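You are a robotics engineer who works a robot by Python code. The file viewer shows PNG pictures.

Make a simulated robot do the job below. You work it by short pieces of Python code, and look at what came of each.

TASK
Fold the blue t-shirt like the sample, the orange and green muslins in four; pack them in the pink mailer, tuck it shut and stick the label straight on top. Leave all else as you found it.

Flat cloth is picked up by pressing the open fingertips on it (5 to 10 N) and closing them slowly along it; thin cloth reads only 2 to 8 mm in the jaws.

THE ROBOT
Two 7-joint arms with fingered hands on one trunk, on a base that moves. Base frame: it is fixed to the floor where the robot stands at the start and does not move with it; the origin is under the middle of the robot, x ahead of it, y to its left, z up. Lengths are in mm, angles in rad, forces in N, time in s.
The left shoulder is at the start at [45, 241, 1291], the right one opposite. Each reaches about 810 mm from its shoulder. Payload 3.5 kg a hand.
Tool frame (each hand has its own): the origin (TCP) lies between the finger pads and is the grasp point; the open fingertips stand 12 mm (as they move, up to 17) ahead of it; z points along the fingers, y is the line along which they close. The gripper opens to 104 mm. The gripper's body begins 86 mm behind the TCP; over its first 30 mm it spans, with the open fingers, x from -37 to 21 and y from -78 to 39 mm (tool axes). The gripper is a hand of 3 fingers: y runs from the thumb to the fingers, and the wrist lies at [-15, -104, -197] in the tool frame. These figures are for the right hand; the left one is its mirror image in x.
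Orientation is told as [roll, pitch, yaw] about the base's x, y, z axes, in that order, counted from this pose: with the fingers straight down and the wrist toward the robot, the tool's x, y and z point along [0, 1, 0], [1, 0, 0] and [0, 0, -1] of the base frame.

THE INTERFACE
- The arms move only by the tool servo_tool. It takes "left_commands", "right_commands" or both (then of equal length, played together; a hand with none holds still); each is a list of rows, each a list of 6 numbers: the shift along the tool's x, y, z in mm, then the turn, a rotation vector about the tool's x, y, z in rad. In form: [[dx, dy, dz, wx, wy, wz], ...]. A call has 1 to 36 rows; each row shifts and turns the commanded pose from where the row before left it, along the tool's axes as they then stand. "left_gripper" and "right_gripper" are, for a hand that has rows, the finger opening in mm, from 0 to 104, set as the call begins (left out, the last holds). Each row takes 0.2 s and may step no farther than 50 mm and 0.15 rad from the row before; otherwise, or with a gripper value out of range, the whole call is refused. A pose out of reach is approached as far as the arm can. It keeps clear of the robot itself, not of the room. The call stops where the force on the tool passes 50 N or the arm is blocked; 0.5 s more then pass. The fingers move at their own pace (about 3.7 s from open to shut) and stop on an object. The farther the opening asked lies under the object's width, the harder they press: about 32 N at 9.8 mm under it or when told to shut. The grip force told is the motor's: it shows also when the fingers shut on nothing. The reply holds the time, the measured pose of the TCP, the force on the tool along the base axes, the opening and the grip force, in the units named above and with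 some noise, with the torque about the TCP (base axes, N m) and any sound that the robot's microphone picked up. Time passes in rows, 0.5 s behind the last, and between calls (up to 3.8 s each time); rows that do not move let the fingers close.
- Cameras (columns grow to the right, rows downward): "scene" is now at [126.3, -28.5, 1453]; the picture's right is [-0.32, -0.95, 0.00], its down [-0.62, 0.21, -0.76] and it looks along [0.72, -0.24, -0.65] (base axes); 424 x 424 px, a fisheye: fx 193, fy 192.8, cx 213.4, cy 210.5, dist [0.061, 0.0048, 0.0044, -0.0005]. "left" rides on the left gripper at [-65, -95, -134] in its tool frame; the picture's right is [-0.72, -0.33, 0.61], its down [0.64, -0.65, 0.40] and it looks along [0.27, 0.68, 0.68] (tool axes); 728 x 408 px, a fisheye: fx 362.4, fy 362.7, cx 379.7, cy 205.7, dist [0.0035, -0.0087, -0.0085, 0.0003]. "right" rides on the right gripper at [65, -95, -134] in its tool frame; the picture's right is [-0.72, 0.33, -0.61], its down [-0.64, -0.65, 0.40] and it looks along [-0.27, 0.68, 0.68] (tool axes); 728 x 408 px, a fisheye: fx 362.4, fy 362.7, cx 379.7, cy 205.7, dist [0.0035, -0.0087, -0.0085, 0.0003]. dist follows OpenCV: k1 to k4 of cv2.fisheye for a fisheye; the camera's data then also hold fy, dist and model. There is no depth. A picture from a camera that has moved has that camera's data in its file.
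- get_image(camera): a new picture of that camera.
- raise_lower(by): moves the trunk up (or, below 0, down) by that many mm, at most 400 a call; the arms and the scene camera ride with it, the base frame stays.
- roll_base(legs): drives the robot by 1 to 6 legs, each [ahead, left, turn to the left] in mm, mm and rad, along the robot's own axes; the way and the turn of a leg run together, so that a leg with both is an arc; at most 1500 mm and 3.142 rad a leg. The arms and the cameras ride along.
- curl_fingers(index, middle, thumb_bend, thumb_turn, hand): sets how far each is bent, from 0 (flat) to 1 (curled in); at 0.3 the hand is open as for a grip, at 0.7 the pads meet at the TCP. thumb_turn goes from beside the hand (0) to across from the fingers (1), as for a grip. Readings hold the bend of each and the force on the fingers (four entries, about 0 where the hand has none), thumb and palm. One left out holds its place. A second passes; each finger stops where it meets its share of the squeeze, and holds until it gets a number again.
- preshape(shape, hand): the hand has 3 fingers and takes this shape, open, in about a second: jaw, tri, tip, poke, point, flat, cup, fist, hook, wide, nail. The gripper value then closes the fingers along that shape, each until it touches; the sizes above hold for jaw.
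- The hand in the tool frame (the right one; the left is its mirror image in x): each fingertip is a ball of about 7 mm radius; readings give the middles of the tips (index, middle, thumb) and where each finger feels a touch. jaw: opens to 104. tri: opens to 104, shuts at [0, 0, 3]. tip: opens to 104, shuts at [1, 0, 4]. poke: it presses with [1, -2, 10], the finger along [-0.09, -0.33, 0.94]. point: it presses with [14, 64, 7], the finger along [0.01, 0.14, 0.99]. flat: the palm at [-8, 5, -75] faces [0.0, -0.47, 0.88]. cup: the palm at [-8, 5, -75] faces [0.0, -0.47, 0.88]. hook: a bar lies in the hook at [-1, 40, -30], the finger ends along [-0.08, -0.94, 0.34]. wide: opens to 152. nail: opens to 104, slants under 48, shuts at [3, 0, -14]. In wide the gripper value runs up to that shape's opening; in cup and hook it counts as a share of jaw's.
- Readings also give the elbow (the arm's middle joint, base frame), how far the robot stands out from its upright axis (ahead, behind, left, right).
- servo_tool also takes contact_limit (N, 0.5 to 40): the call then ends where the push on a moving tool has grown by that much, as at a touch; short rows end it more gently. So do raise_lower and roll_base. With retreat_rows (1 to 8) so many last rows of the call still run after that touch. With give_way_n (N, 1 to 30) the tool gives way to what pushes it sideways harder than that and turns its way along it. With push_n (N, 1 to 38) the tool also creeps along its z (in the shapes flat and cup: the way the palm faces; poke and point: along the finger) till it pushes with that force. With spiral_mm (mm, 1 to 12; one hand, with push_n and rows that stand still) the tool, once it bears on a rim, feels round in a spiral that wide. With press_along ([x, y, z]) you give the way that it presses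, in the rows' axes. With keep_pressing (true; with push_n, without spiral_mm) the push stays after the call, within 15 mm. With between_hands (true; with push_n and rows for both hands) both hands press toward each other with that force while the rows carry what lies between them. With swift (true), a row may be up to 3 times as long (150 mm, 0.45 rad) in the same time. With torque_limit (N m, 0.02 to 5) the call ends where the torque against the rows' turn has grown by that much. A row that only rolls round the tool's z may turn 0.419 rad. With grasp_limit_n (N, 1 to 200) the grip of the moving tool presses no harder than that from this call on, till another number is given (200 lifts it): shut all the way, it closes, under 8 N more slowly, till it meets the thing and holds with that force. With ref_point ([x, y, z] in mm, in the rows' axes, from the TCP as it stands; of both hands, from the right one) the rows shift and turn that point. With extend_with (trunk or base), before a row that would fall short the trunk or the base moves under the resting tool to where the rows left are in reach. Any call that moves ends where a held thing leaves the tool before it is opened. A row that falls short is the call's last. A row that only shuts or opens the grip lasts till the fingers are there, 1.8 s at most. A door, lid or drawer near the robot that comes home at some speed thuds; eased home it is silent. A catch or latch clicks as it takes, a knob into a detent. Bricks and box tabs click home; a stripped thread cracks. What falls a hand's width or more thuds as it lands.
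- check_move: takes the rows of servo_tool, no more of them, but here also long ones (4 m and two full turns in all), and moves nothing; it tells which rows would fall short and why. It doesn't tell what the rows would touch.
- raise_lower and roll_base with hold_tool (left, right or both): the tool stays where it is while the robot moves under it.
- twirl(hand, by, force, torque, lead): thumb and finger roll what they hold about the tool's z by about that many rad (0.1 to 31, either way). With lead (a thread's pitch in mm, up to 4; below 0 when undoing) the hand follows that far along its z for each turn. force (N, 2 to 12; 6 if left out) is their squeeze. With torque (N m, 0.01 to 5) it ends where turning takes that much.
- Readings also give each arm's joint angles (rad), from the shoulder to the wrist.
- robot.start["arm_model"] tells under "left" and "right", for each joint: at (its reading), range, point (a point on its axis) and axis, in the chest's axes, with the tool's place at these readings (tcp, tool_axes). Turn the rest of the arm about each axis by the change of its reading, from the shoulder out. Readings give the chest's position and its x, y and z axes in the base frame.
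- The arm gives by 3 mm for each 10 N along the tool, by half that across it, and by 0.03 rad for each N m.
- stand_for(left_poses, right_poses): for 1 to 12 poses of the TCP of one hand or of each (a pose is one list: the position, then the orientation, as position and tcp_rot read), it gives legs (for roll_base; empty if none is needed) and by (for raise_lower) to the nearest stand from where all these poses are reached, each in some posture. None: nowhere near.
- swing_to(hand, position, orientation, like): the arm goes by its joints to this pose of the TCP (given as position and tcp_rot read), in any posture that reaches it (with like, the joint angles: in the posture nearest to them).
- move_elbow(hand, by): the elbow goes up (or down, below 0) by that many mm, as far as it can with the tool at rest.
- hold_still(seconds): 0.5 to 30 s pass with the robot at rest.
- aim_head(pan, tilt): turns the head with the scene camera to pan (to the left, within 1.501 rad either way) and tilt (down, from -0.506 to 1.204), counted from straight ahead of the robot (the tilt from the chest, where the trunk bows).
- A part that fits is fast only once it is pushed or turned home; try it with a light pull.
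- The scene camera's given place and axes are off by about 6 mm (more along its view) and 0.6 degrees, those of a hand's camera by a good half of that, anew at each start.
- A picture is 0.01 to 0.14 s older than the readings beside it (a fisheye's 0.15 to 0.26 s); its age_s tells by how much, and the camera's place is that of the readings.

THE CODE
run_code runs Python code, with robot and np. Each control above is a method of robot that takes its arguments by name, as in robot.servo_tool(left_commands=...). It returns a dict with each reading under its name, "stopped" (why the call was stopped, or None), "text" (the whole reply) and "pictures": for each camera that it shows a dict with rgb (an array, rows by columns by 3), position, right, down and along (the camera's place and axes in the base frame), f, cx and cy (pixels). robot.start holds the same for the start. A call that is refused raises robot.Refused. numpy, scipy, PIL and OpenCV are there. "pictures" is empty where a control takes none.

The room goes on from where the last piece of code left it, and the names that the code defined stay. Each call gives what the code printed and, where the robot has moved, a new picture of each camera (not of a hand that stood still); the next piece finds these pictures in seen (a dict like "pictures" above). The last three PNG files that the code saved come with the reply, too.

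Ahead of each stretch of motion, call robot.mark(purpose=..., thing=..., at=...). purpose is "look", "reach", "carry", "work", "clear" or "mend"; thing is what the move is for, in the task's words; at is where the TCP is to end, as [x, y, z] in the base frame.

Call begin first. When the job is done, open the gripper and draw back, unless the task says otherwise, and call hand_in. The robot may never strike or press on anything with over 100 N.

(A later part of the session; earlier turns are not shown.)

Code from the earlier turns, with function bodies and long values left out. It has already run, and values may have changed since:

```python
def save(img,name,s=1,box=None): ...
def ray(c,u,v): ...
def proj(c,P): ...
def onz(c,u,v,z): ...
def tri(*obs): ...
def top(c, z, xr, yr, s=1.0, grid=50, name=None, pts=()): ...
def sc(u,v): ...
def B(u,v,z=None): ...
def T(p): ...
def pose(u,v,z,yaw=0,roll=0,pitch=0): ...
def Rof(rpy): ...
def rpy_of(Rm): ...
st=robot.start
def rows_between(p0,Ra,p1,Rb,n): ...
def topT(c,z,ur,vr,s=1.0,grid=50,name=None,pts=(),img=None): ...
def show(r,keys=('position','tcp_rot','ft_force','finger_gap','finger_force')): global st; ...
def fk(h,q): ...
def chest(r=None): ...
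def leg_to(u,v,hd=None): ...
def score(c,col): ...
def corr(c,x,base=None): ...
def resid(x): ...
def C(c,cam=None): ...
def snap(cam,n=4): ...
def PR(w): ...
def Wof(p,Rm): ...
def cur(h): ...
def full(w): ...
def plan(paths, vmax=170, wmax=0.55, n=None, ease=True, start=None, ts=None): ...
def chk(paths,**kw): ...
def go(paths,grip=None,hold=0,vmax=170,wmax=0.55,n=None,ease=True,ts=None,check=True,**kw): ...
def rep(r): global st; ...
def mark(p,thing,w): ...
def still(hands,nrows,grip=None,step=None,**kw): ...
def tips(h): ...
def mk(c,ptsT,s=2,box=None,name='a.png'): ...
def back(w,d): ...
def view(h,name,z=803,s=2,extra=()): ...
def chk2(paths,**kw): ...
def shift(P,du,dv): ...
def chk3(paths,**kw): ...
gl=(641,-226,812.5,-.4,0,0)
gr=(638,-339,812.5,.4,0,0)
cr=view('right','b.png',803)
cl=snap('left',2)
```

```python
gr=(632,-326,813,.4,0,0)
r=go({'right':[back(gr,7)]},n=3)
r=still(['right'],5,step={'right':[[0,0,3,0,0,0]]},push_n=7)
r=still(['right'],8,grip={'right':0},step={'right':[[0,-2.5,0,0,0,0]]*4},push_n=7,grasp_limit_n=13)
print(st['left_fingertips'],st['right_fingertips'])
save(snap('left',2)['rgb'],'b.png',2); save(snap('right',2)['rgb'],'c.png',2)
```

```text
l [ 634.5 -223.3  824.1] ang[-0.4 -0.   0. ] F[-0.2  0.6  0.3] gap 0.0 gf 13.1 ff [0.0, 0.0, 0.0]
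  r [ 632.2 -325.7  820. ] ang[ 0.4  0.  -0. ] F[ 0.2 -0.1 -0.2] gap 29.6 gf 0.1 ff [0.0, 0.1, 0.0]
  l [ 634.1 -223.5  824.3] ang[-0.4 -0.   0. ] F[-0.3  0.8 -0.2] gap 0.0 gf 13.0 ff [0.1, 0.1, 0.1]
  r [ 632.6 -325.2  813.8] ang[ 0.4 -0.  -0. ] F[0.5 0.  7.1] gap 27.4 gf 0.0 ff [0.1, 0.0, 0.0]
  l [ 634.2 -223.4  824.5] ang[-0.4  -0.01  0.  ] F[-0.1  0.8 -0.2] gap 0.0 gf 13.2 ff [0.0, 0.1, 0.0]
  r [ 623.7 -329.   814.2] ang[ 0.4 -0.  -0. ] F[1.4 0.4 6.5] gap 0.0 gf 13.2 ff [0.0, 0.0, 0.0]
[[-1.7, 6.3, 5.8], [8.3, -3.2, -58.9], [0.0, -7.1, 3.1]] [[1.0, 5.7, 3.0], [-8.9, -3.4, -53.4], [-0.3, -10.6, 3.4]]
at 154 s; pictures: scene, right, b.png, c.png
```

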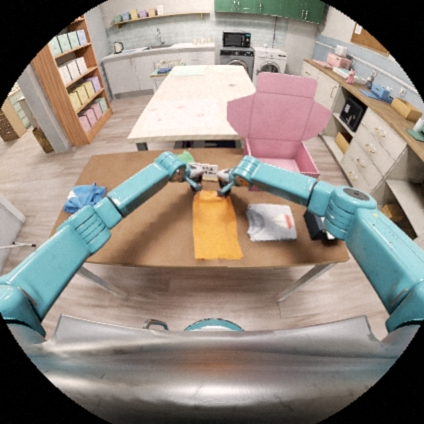

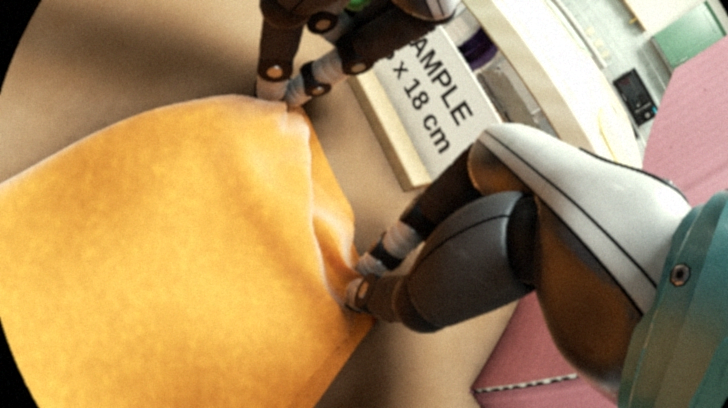

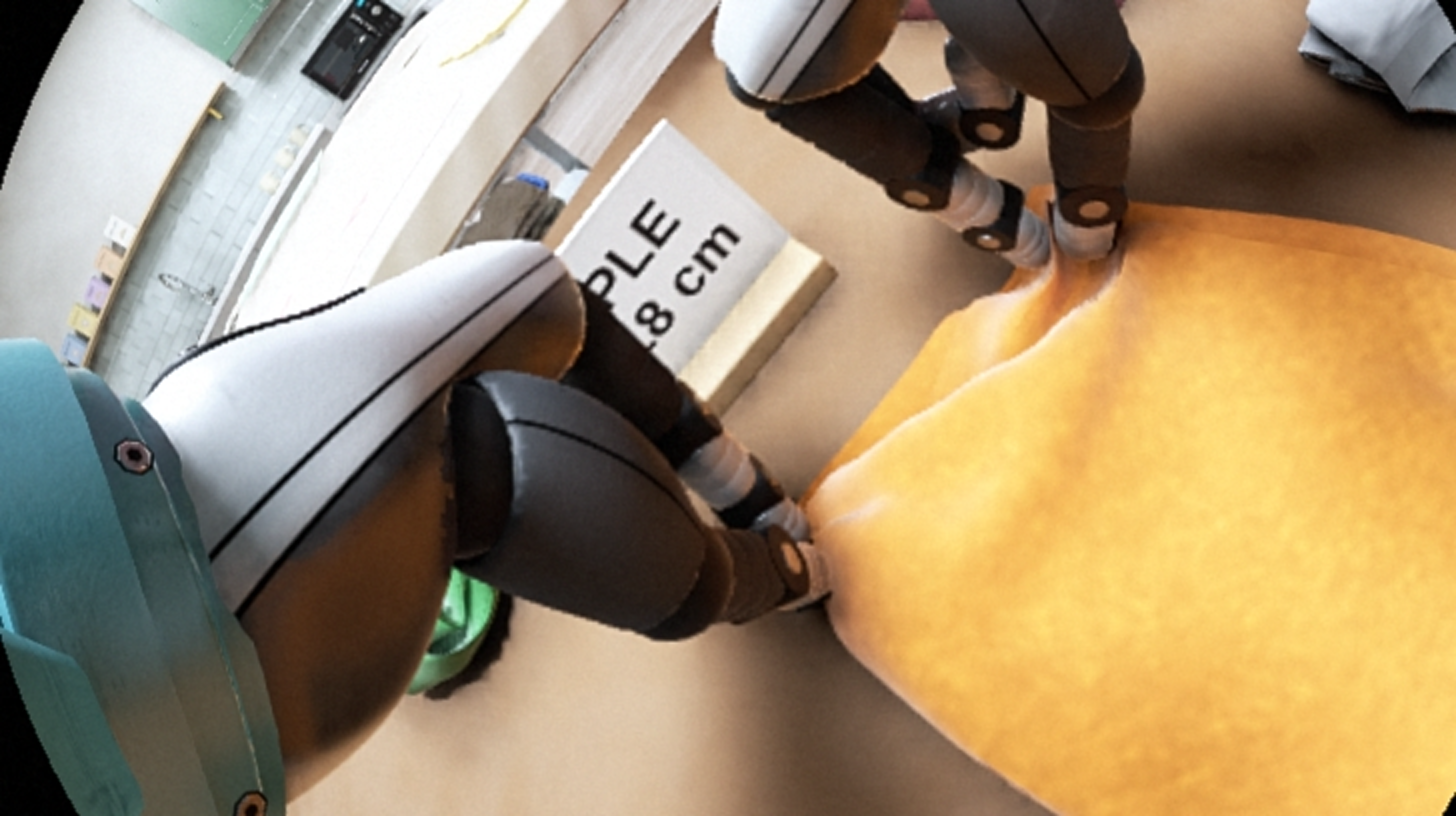

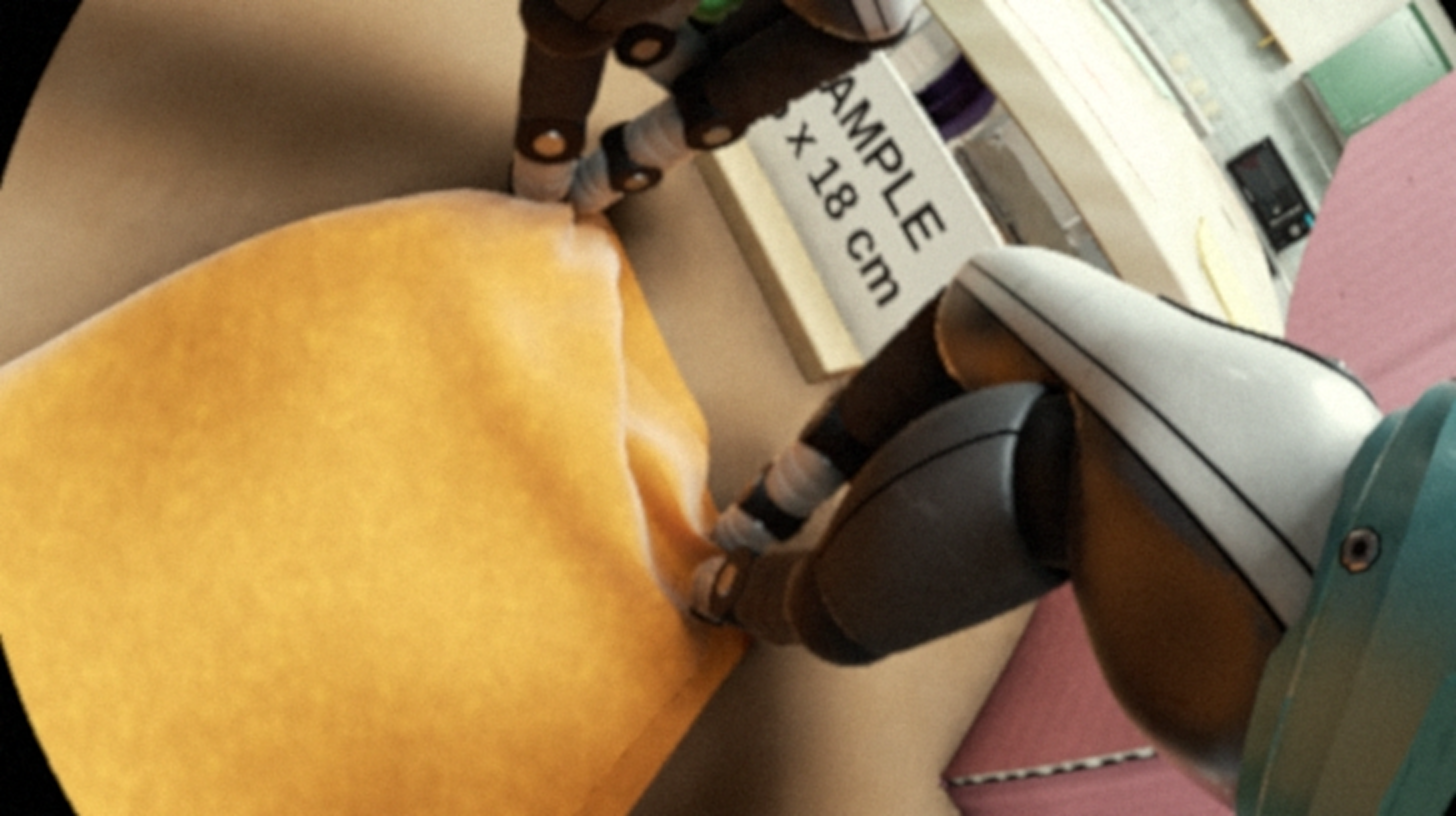

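```python
mark('work','orange muslin',(590,-228,885))
r=go({'left':[(628,-224,846,-.4),(590,-228,888,-.4,-.12)],'right':[(619,-331,842,.4),(584,-335,884,.4,-.12)]},vmax=110)
save(snap('left',2)['rgb'],'b.png',2); save(snap('right',2)['rgb'],'c.png',2)
s=snap('scene'); a=topT(s,804,(320,750),(-450,0),2,name='a.png')
```

```text
l [ 589.9 -227.6  887.2] ang[-0.4  -0.12 -0.  ] F[-0.2  0.8 -0.6] gap 0.0 gf 12.7 ff [0.1, 0.1, 0.0]
  r [ 583.3 -336.1  881. ] ang[ 0.39 -0.12  0.  ] F[ 0.7 -0.3 -0.2] gap 0.0 gf 12.4 ff [0.0, 0.0, 0.0]
at 155 s; pictures: scene, right, left, b.png, c.png, a.png
```

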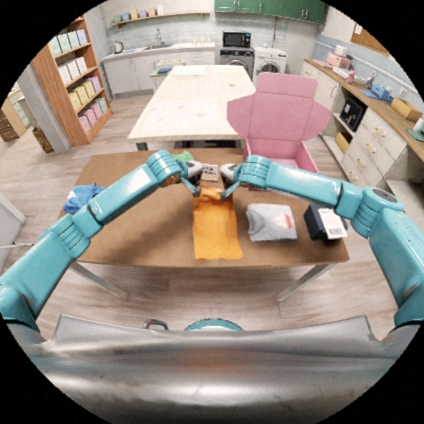

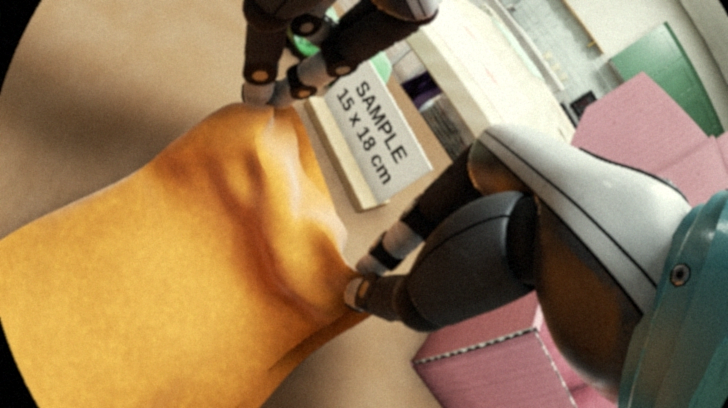

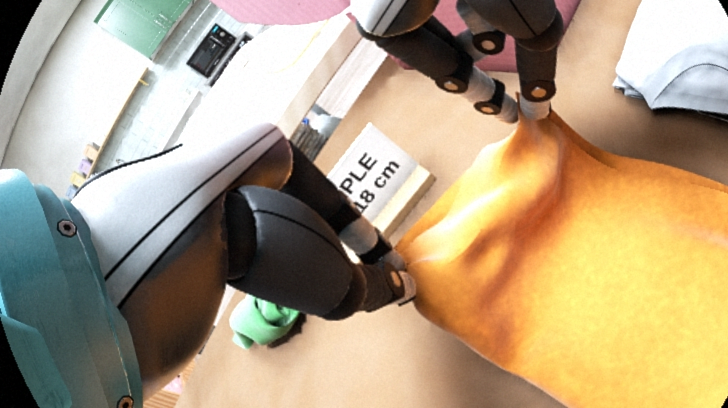

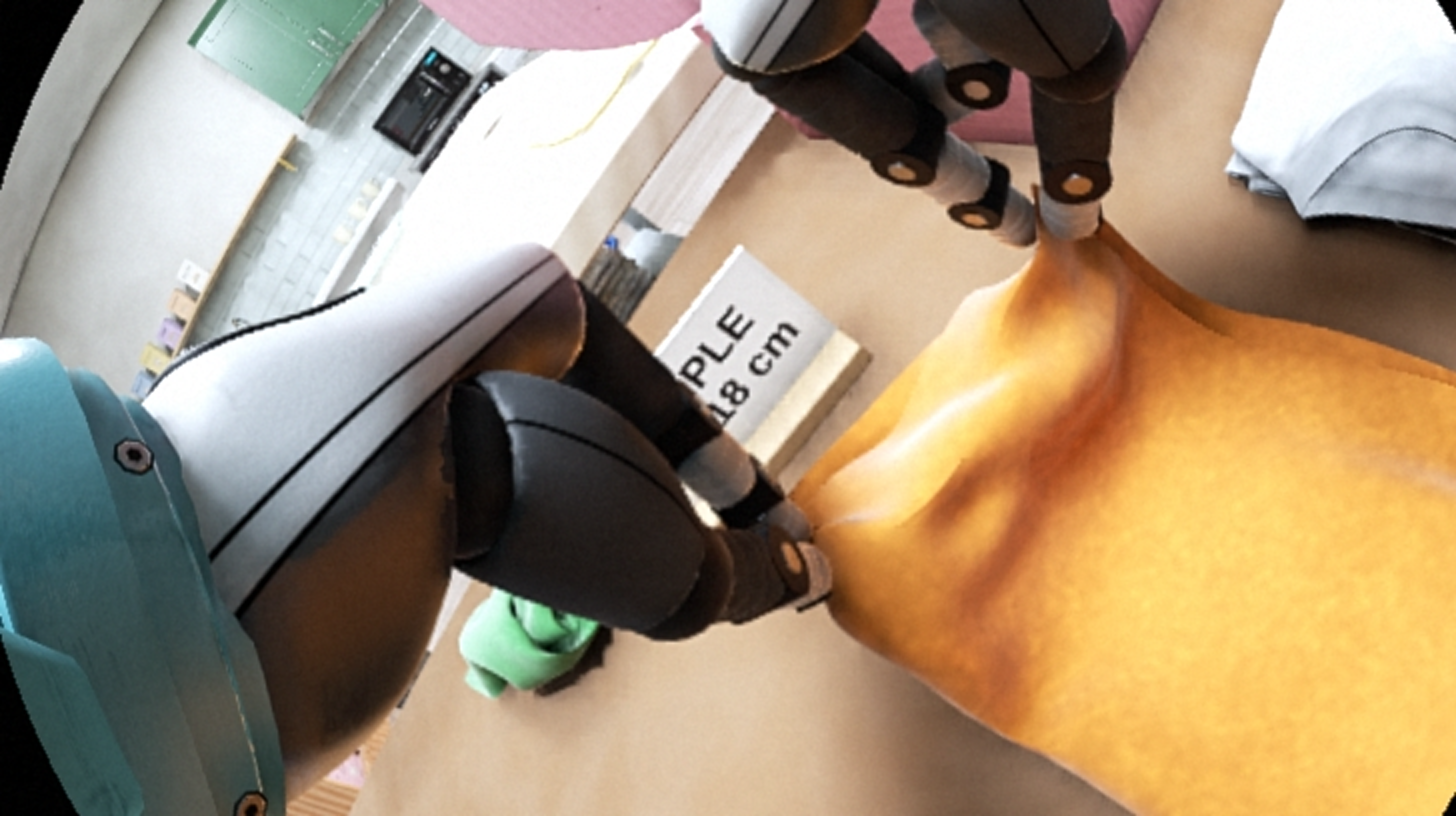

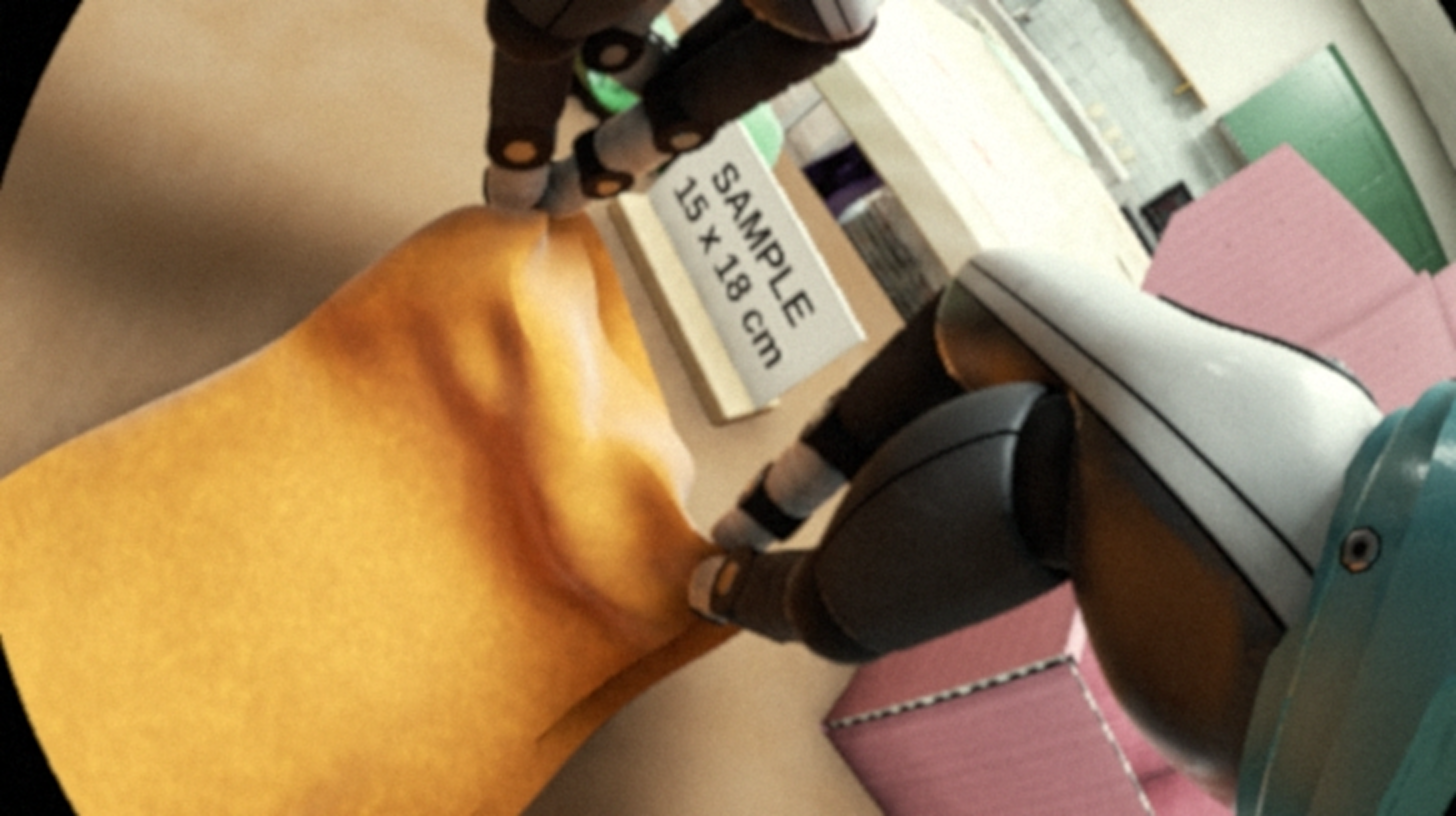

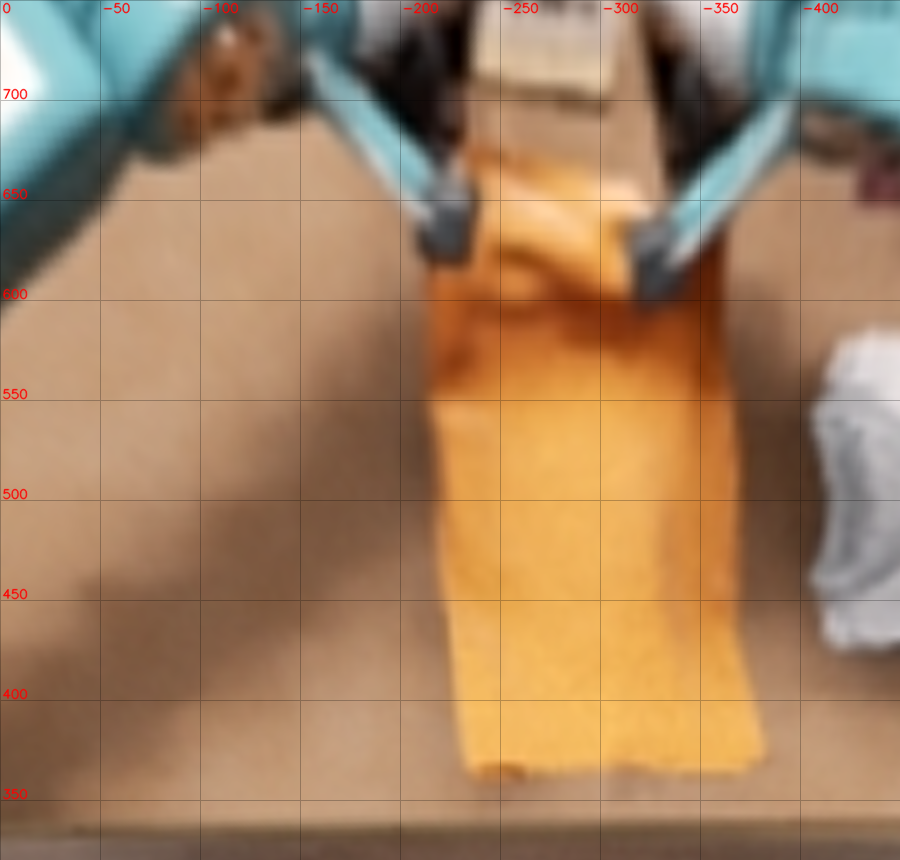

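```python
mark('work','orange muslin',(410,-247,830))
r=go({'left':[(515,-235,917,-.4,-.3),(442,-243,888,-.4,-.55),(409,-247,830,-.4,-.68)],'right':[(515,-348,910,.4,-.3),(448,-358,883,.4,-.55),(418,-363,830,.4,-.68)]},vmax=120)
save(snap('left',2)['rgb'],'b.png',2); save(snap('right',2)['rgb'],'c.png',2)
s=snap('scene'); a=topT(s,806,(320,750),(-450,0),2,name='a.png')
```

```text
l [ 408.4 -246.7  830.4] ang[-0.4  -0.68  0.  ] F[-1.   1.1 -1.1] gap 0.0 gf 13.3 ff [0.0, 0.0, 0.0]
  r [ 418.  -363.3  830.1] ang[ 0.4  -0.68  0.  ] F[ 1.2 -0.9 -0.5] gap 0.0 gf 12.8 ff [0.1, 0.0, 0.0]
at 158 s; pictures: scene, right, left, b.png, c.png, a.png
```

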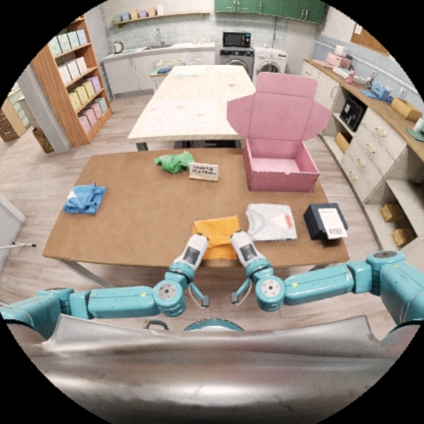

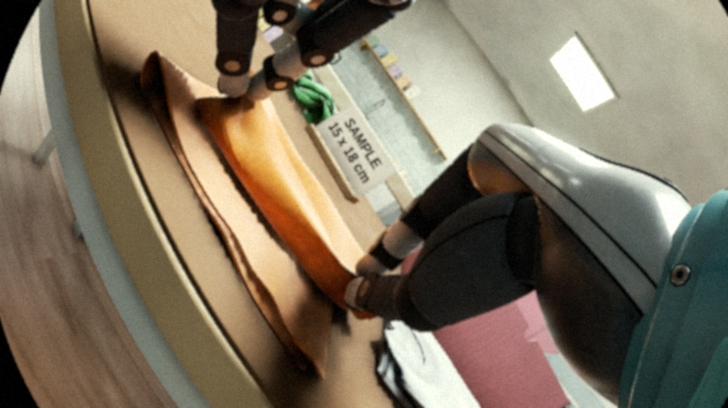

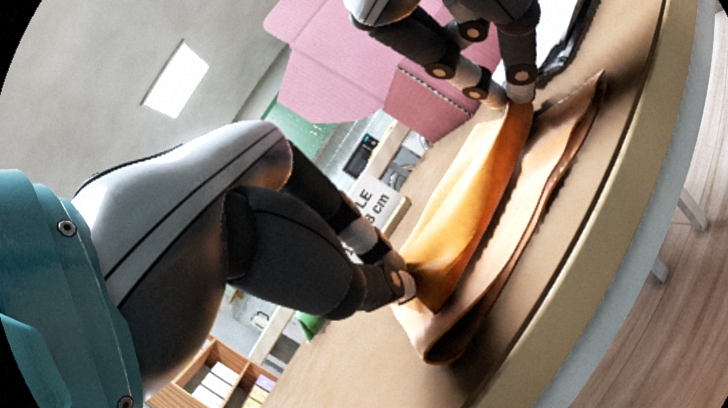

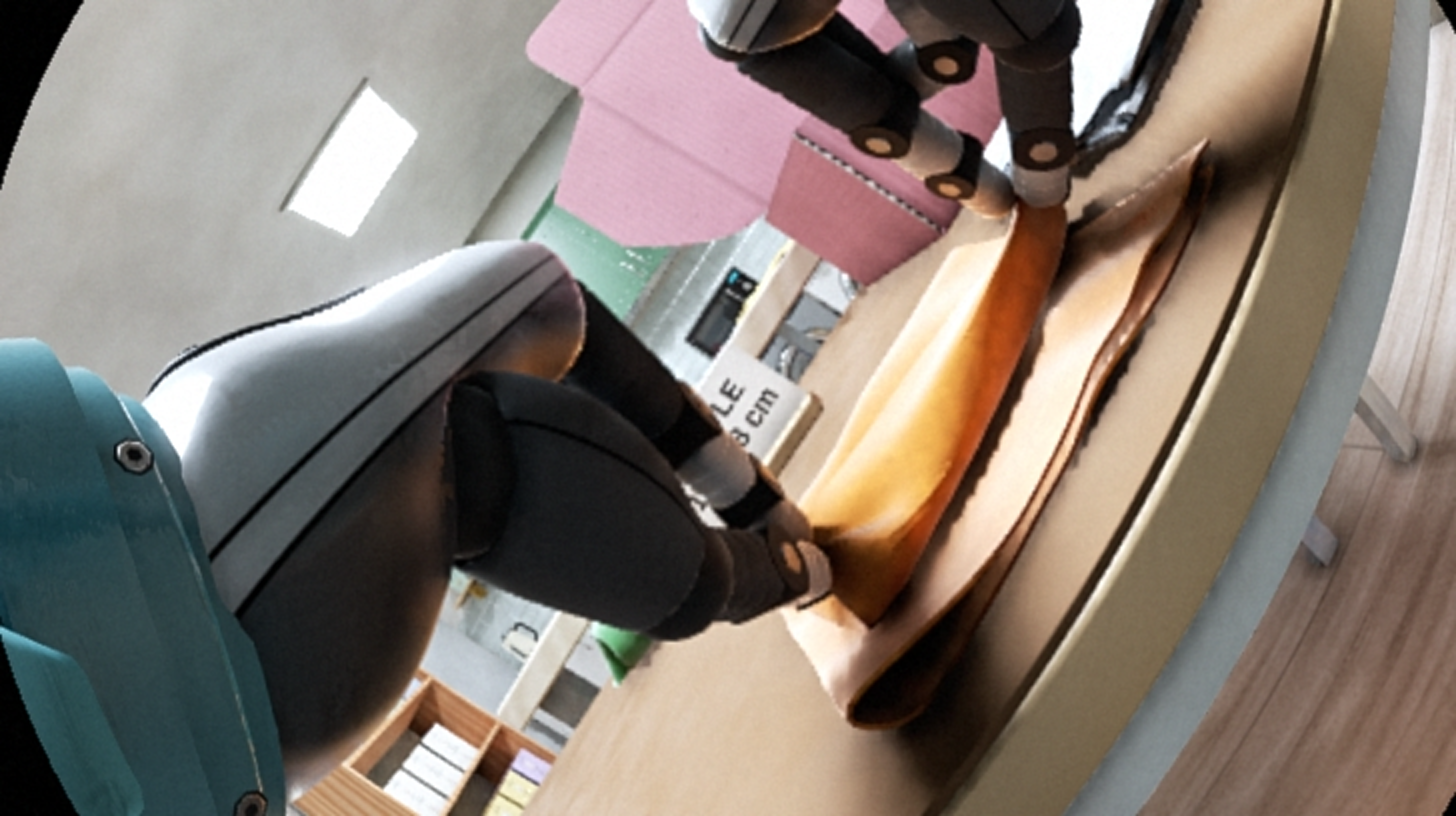

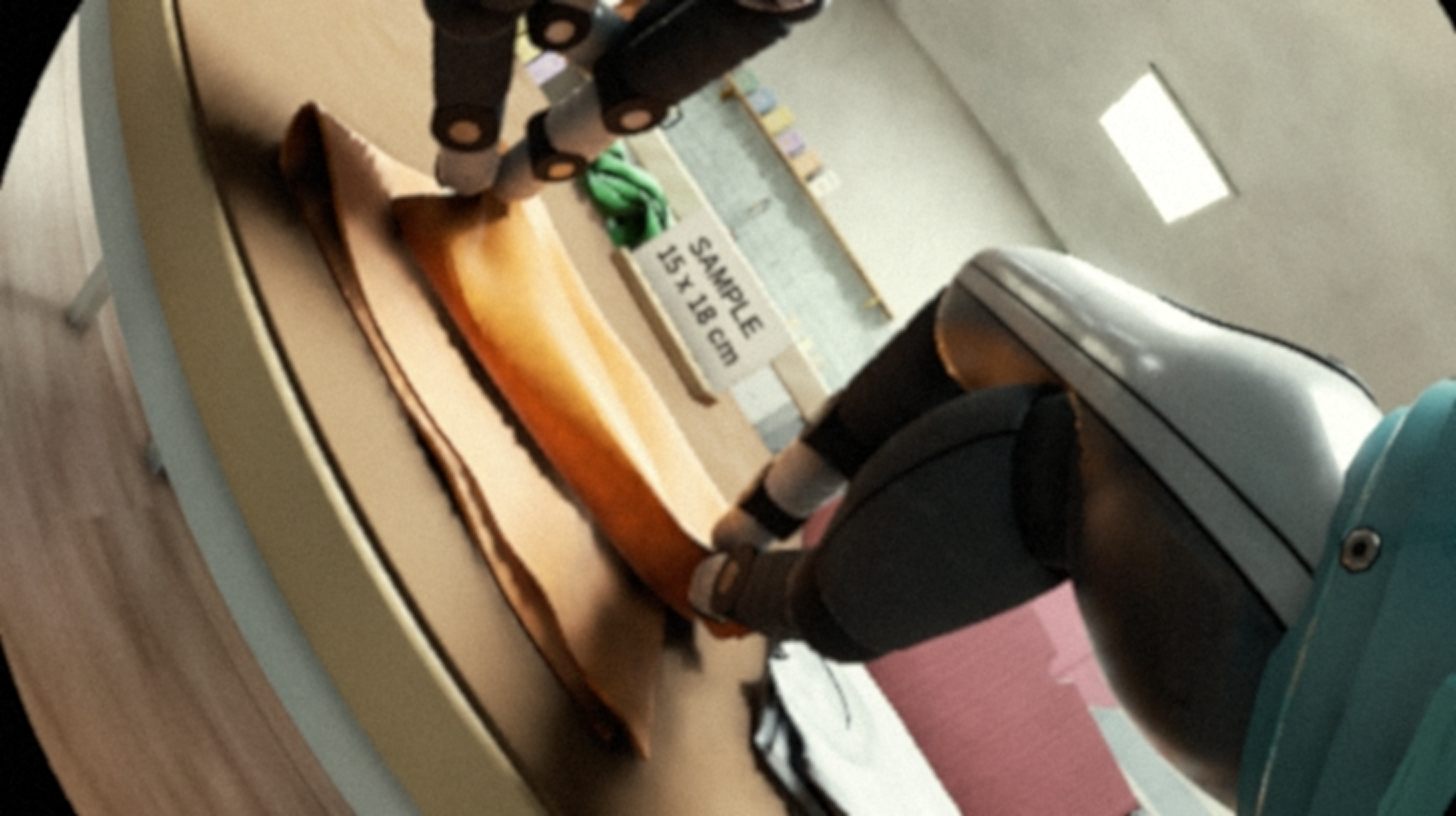

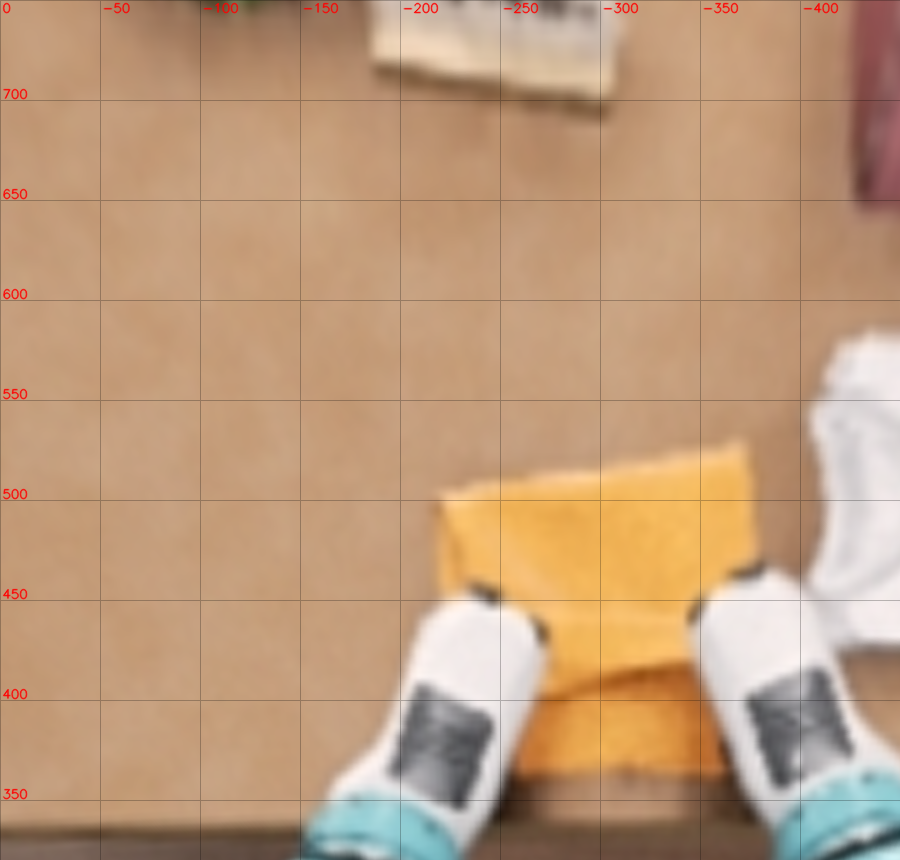

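```python
r=go({'left':[(415,-247,832,-.4,-.68)],'right':[(404,-364,831,.4,-.68)]},vmax=40,n=3)
mark('clear','orange muslin',(390,-247,880))
r=still(['left','right'],3,grip={'left':18,'right':18})
save(snap('left',2)['rgb'],'b.png',2)
r=go({'left':[(392,-247,832,-.4,-.45),(380,-240,850,-.45,-.2),(410,-190,900,-.5,0)],'right':[(382,-364,831,.4,-.45),(372,-366,850,.45,-.2),(410,-390,900,.5,0)]},vmax=110)
s=snap('scene'); a=topT(s,806,(320,750),(-450,0),2,name='a.png'); cl=snap('left',2); save(cl['rgb'],'c.png',2)
```

```text
l [ 415.4 -247.3  831.9] ang[-0.4  -0.68 -0.  ] F[-1.7  0.4 -1. ] gap 0.0 gf 12.6 ff [0.0, 0.0, 0.1]
  r [ 403.6 -364.   831.1] ang[ 0.4  -0.68  0.  ] F[ 1.5 -0.4 -0.5] gap 0.0 gf 13.0 ff [0.1, 0.0, 0.0]
  l [ 415.5 -247.   831.7] ang[-0.4  -0.68  0.  ] F[-1.3  1.3 -0.6] gap 21.3 gf 0.1 ff [0.0, 0.0, 0.0]
  r [ 403.6 -364.3  830.9] ang[ 0.4  -0.67  0.  ] F[ 1.2 -1.2 -0.4] gap 18.2 gf 0.0 ff [0.1, 0.0, 0.0]
  l [ 410.3 -190.2  900.3] ang[-0.5   0.01 -0.01] F[ 0.2  0.7 -0.1] gap 20.9 gf 0.0 ff [0.0, 0.0, 0.1]
  r [ 410.1 -389.9  900.6] ang[ 0.5 -0.   0. ] F[ 0.1  0.4 -0.2] gap 18.2 gf 0.1 ff [0.0, 0.0, 0.0]
at 163 s; pictures: scene, right, left, b.png, a.png, c.png
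```

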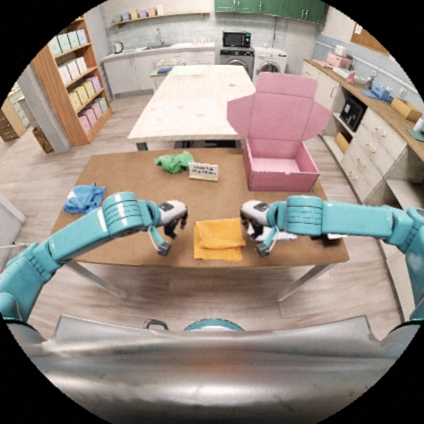

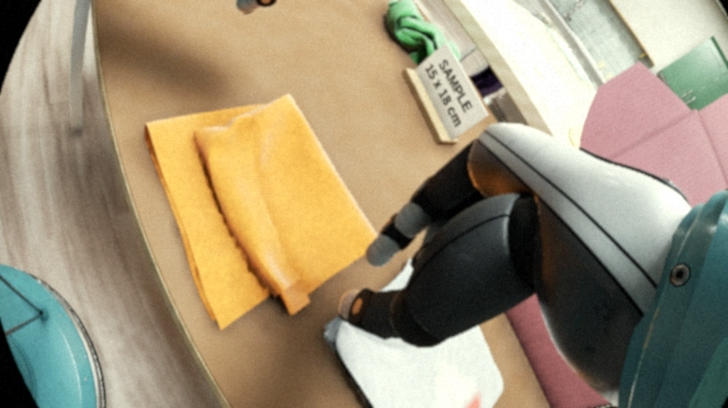

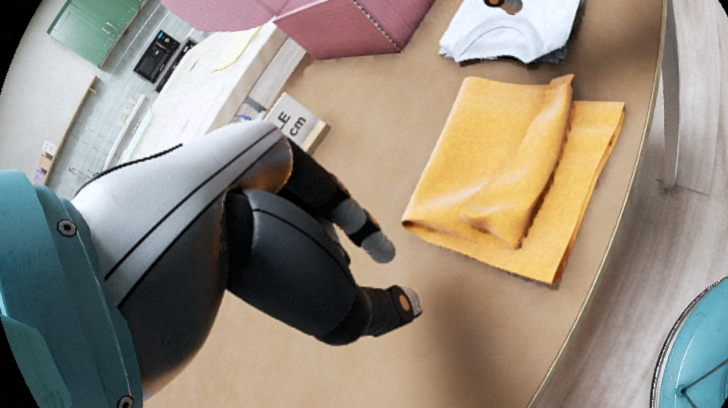

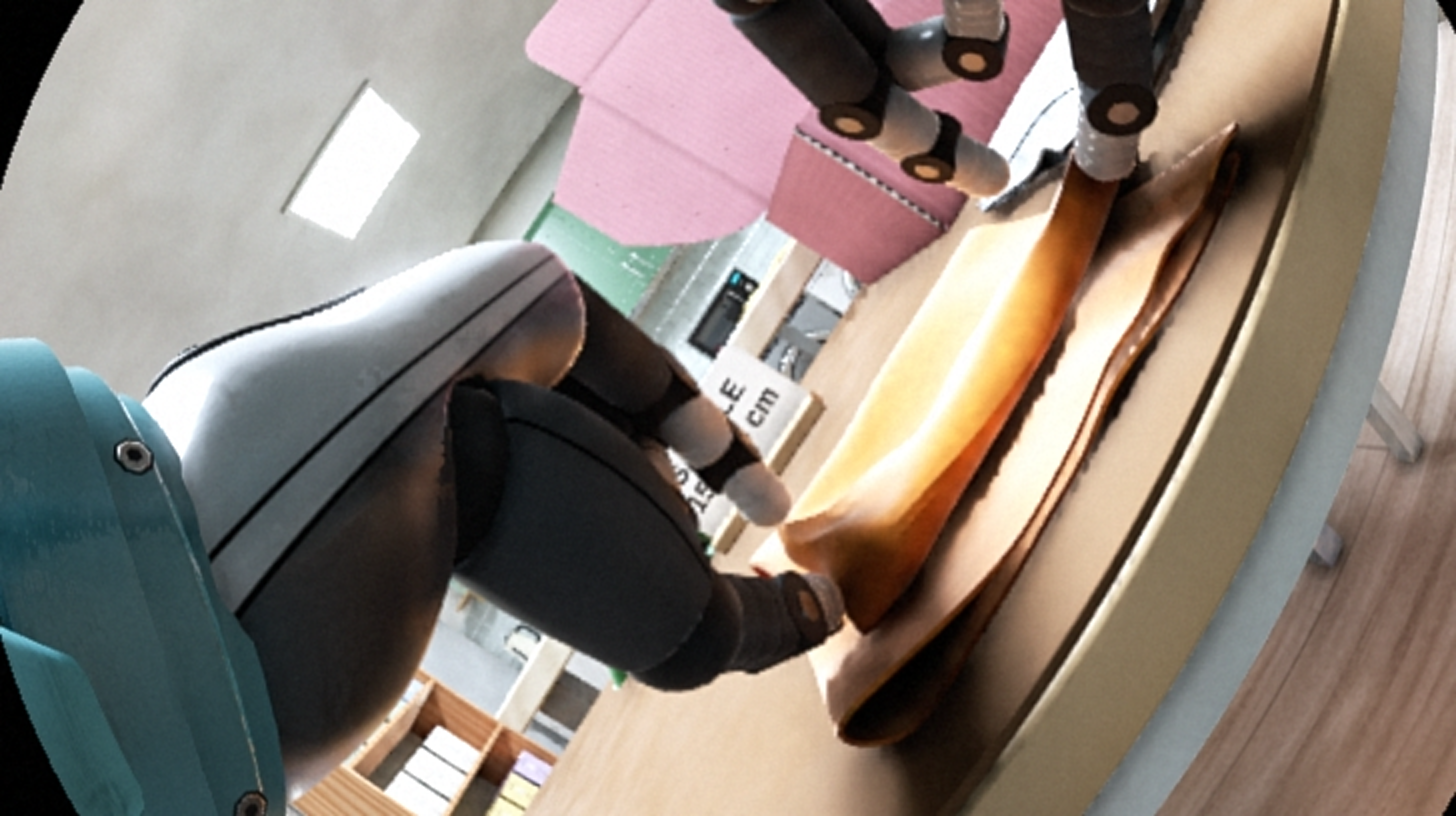

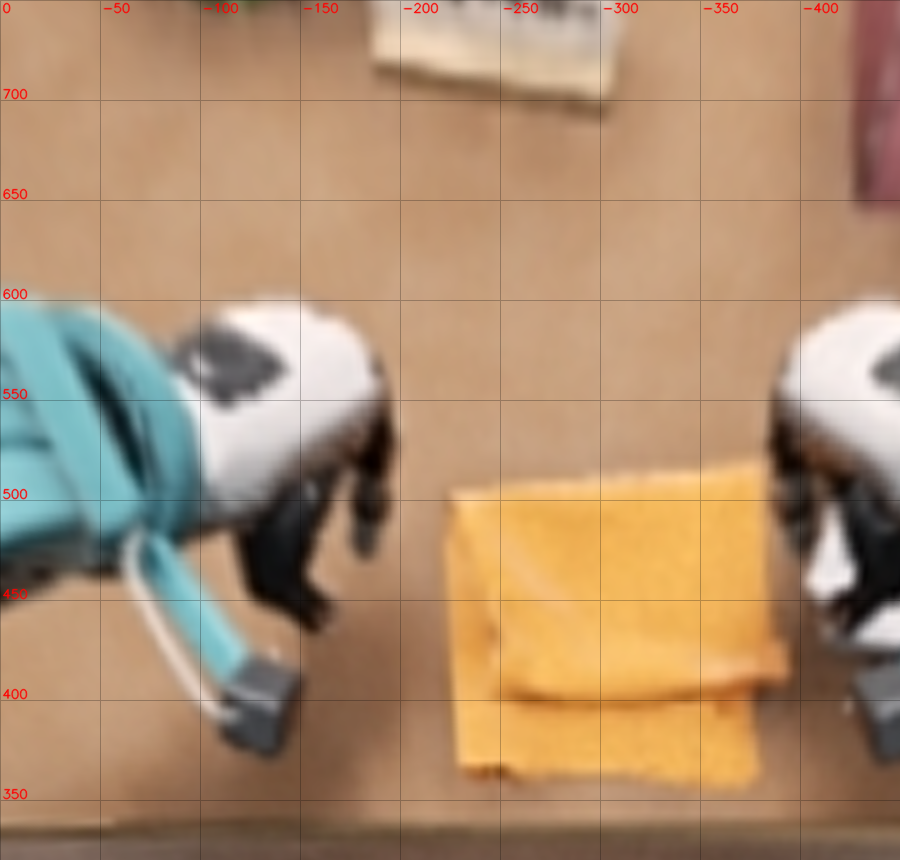

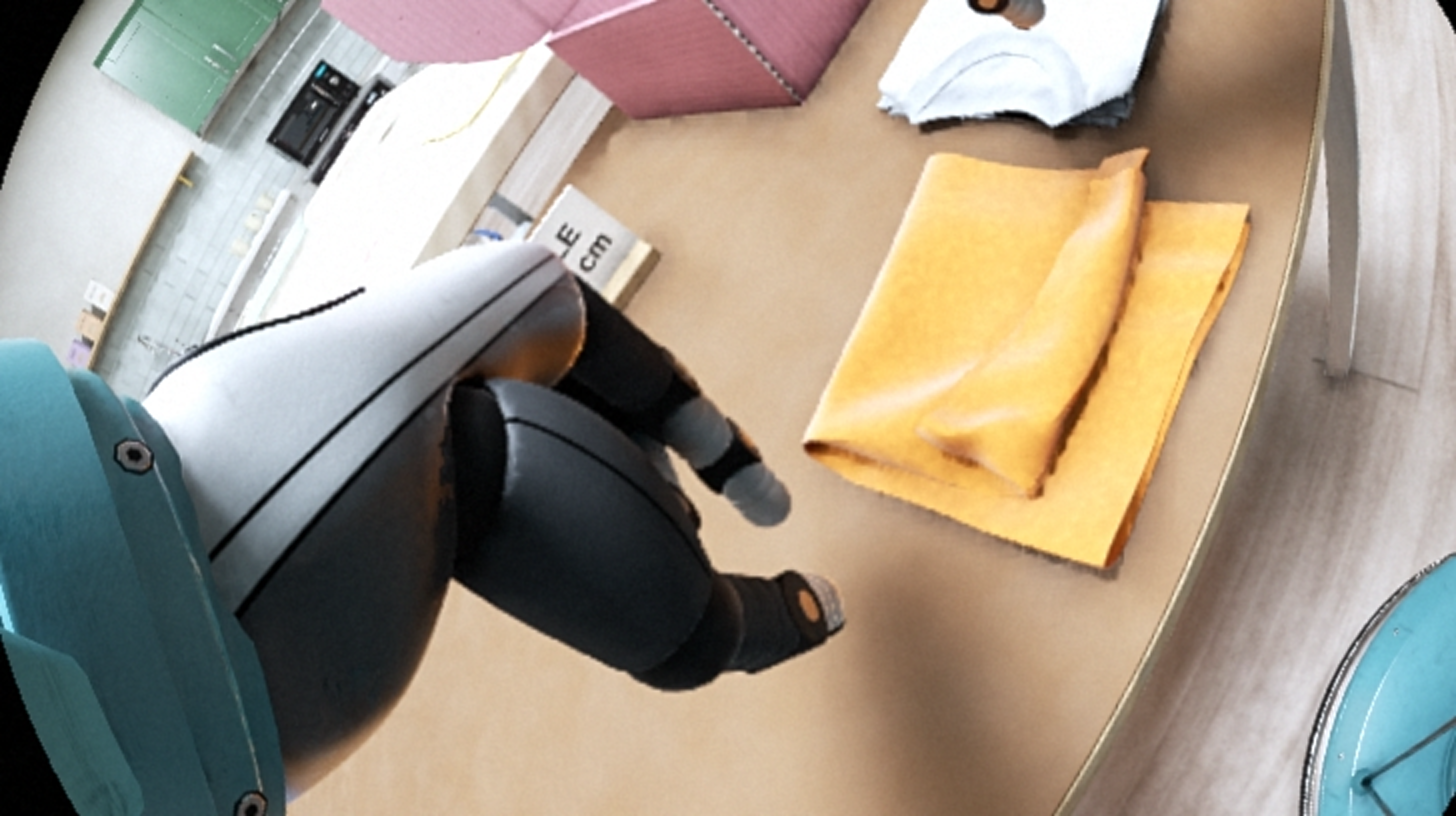

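```python
topT(cl,810,(340,540),(-410,-200),4,grid=25,name='a.png')
gl=(468,-278,817,0.0,.14,0)
mark('mend','orange muslin',gl)
r=go({'left':[(462,-268,850,-.1,.12,0),back(gl,6)],'right':[(420,-440,905,.5,0),(425,-470,910,.5,0)]},grip={'left':16},vmax=130)
print(tips('left'))
save(snap('left',2)['rgb'],'b.png',2); save(snap('right',2)['rgb'],'c.png',2)
```

```text
l [ 469.1 -277.5  822.7] ang[ 0.    0.14 -0.  ] F[-0.1  0.5  0.3] gap 16.7 gf 0.1 ff [0.0, 0.0, 0.0]
  r [ 424.8 -469.9  909.7] ang[ 0.5  -0.01 -0.  ] F[ 0.2  0.3 -0.3] gap 18.2 gf 0.2 ff [0.0, 0.0, 0.0]
[[ 483.3 -276.5  816.8]
 [ 470.7 -267.9  870.1]
 [ 452.6 -277.5  821.8]]
at 165 s; pictures: scene, right, left, a.png, b.png, c.png
```

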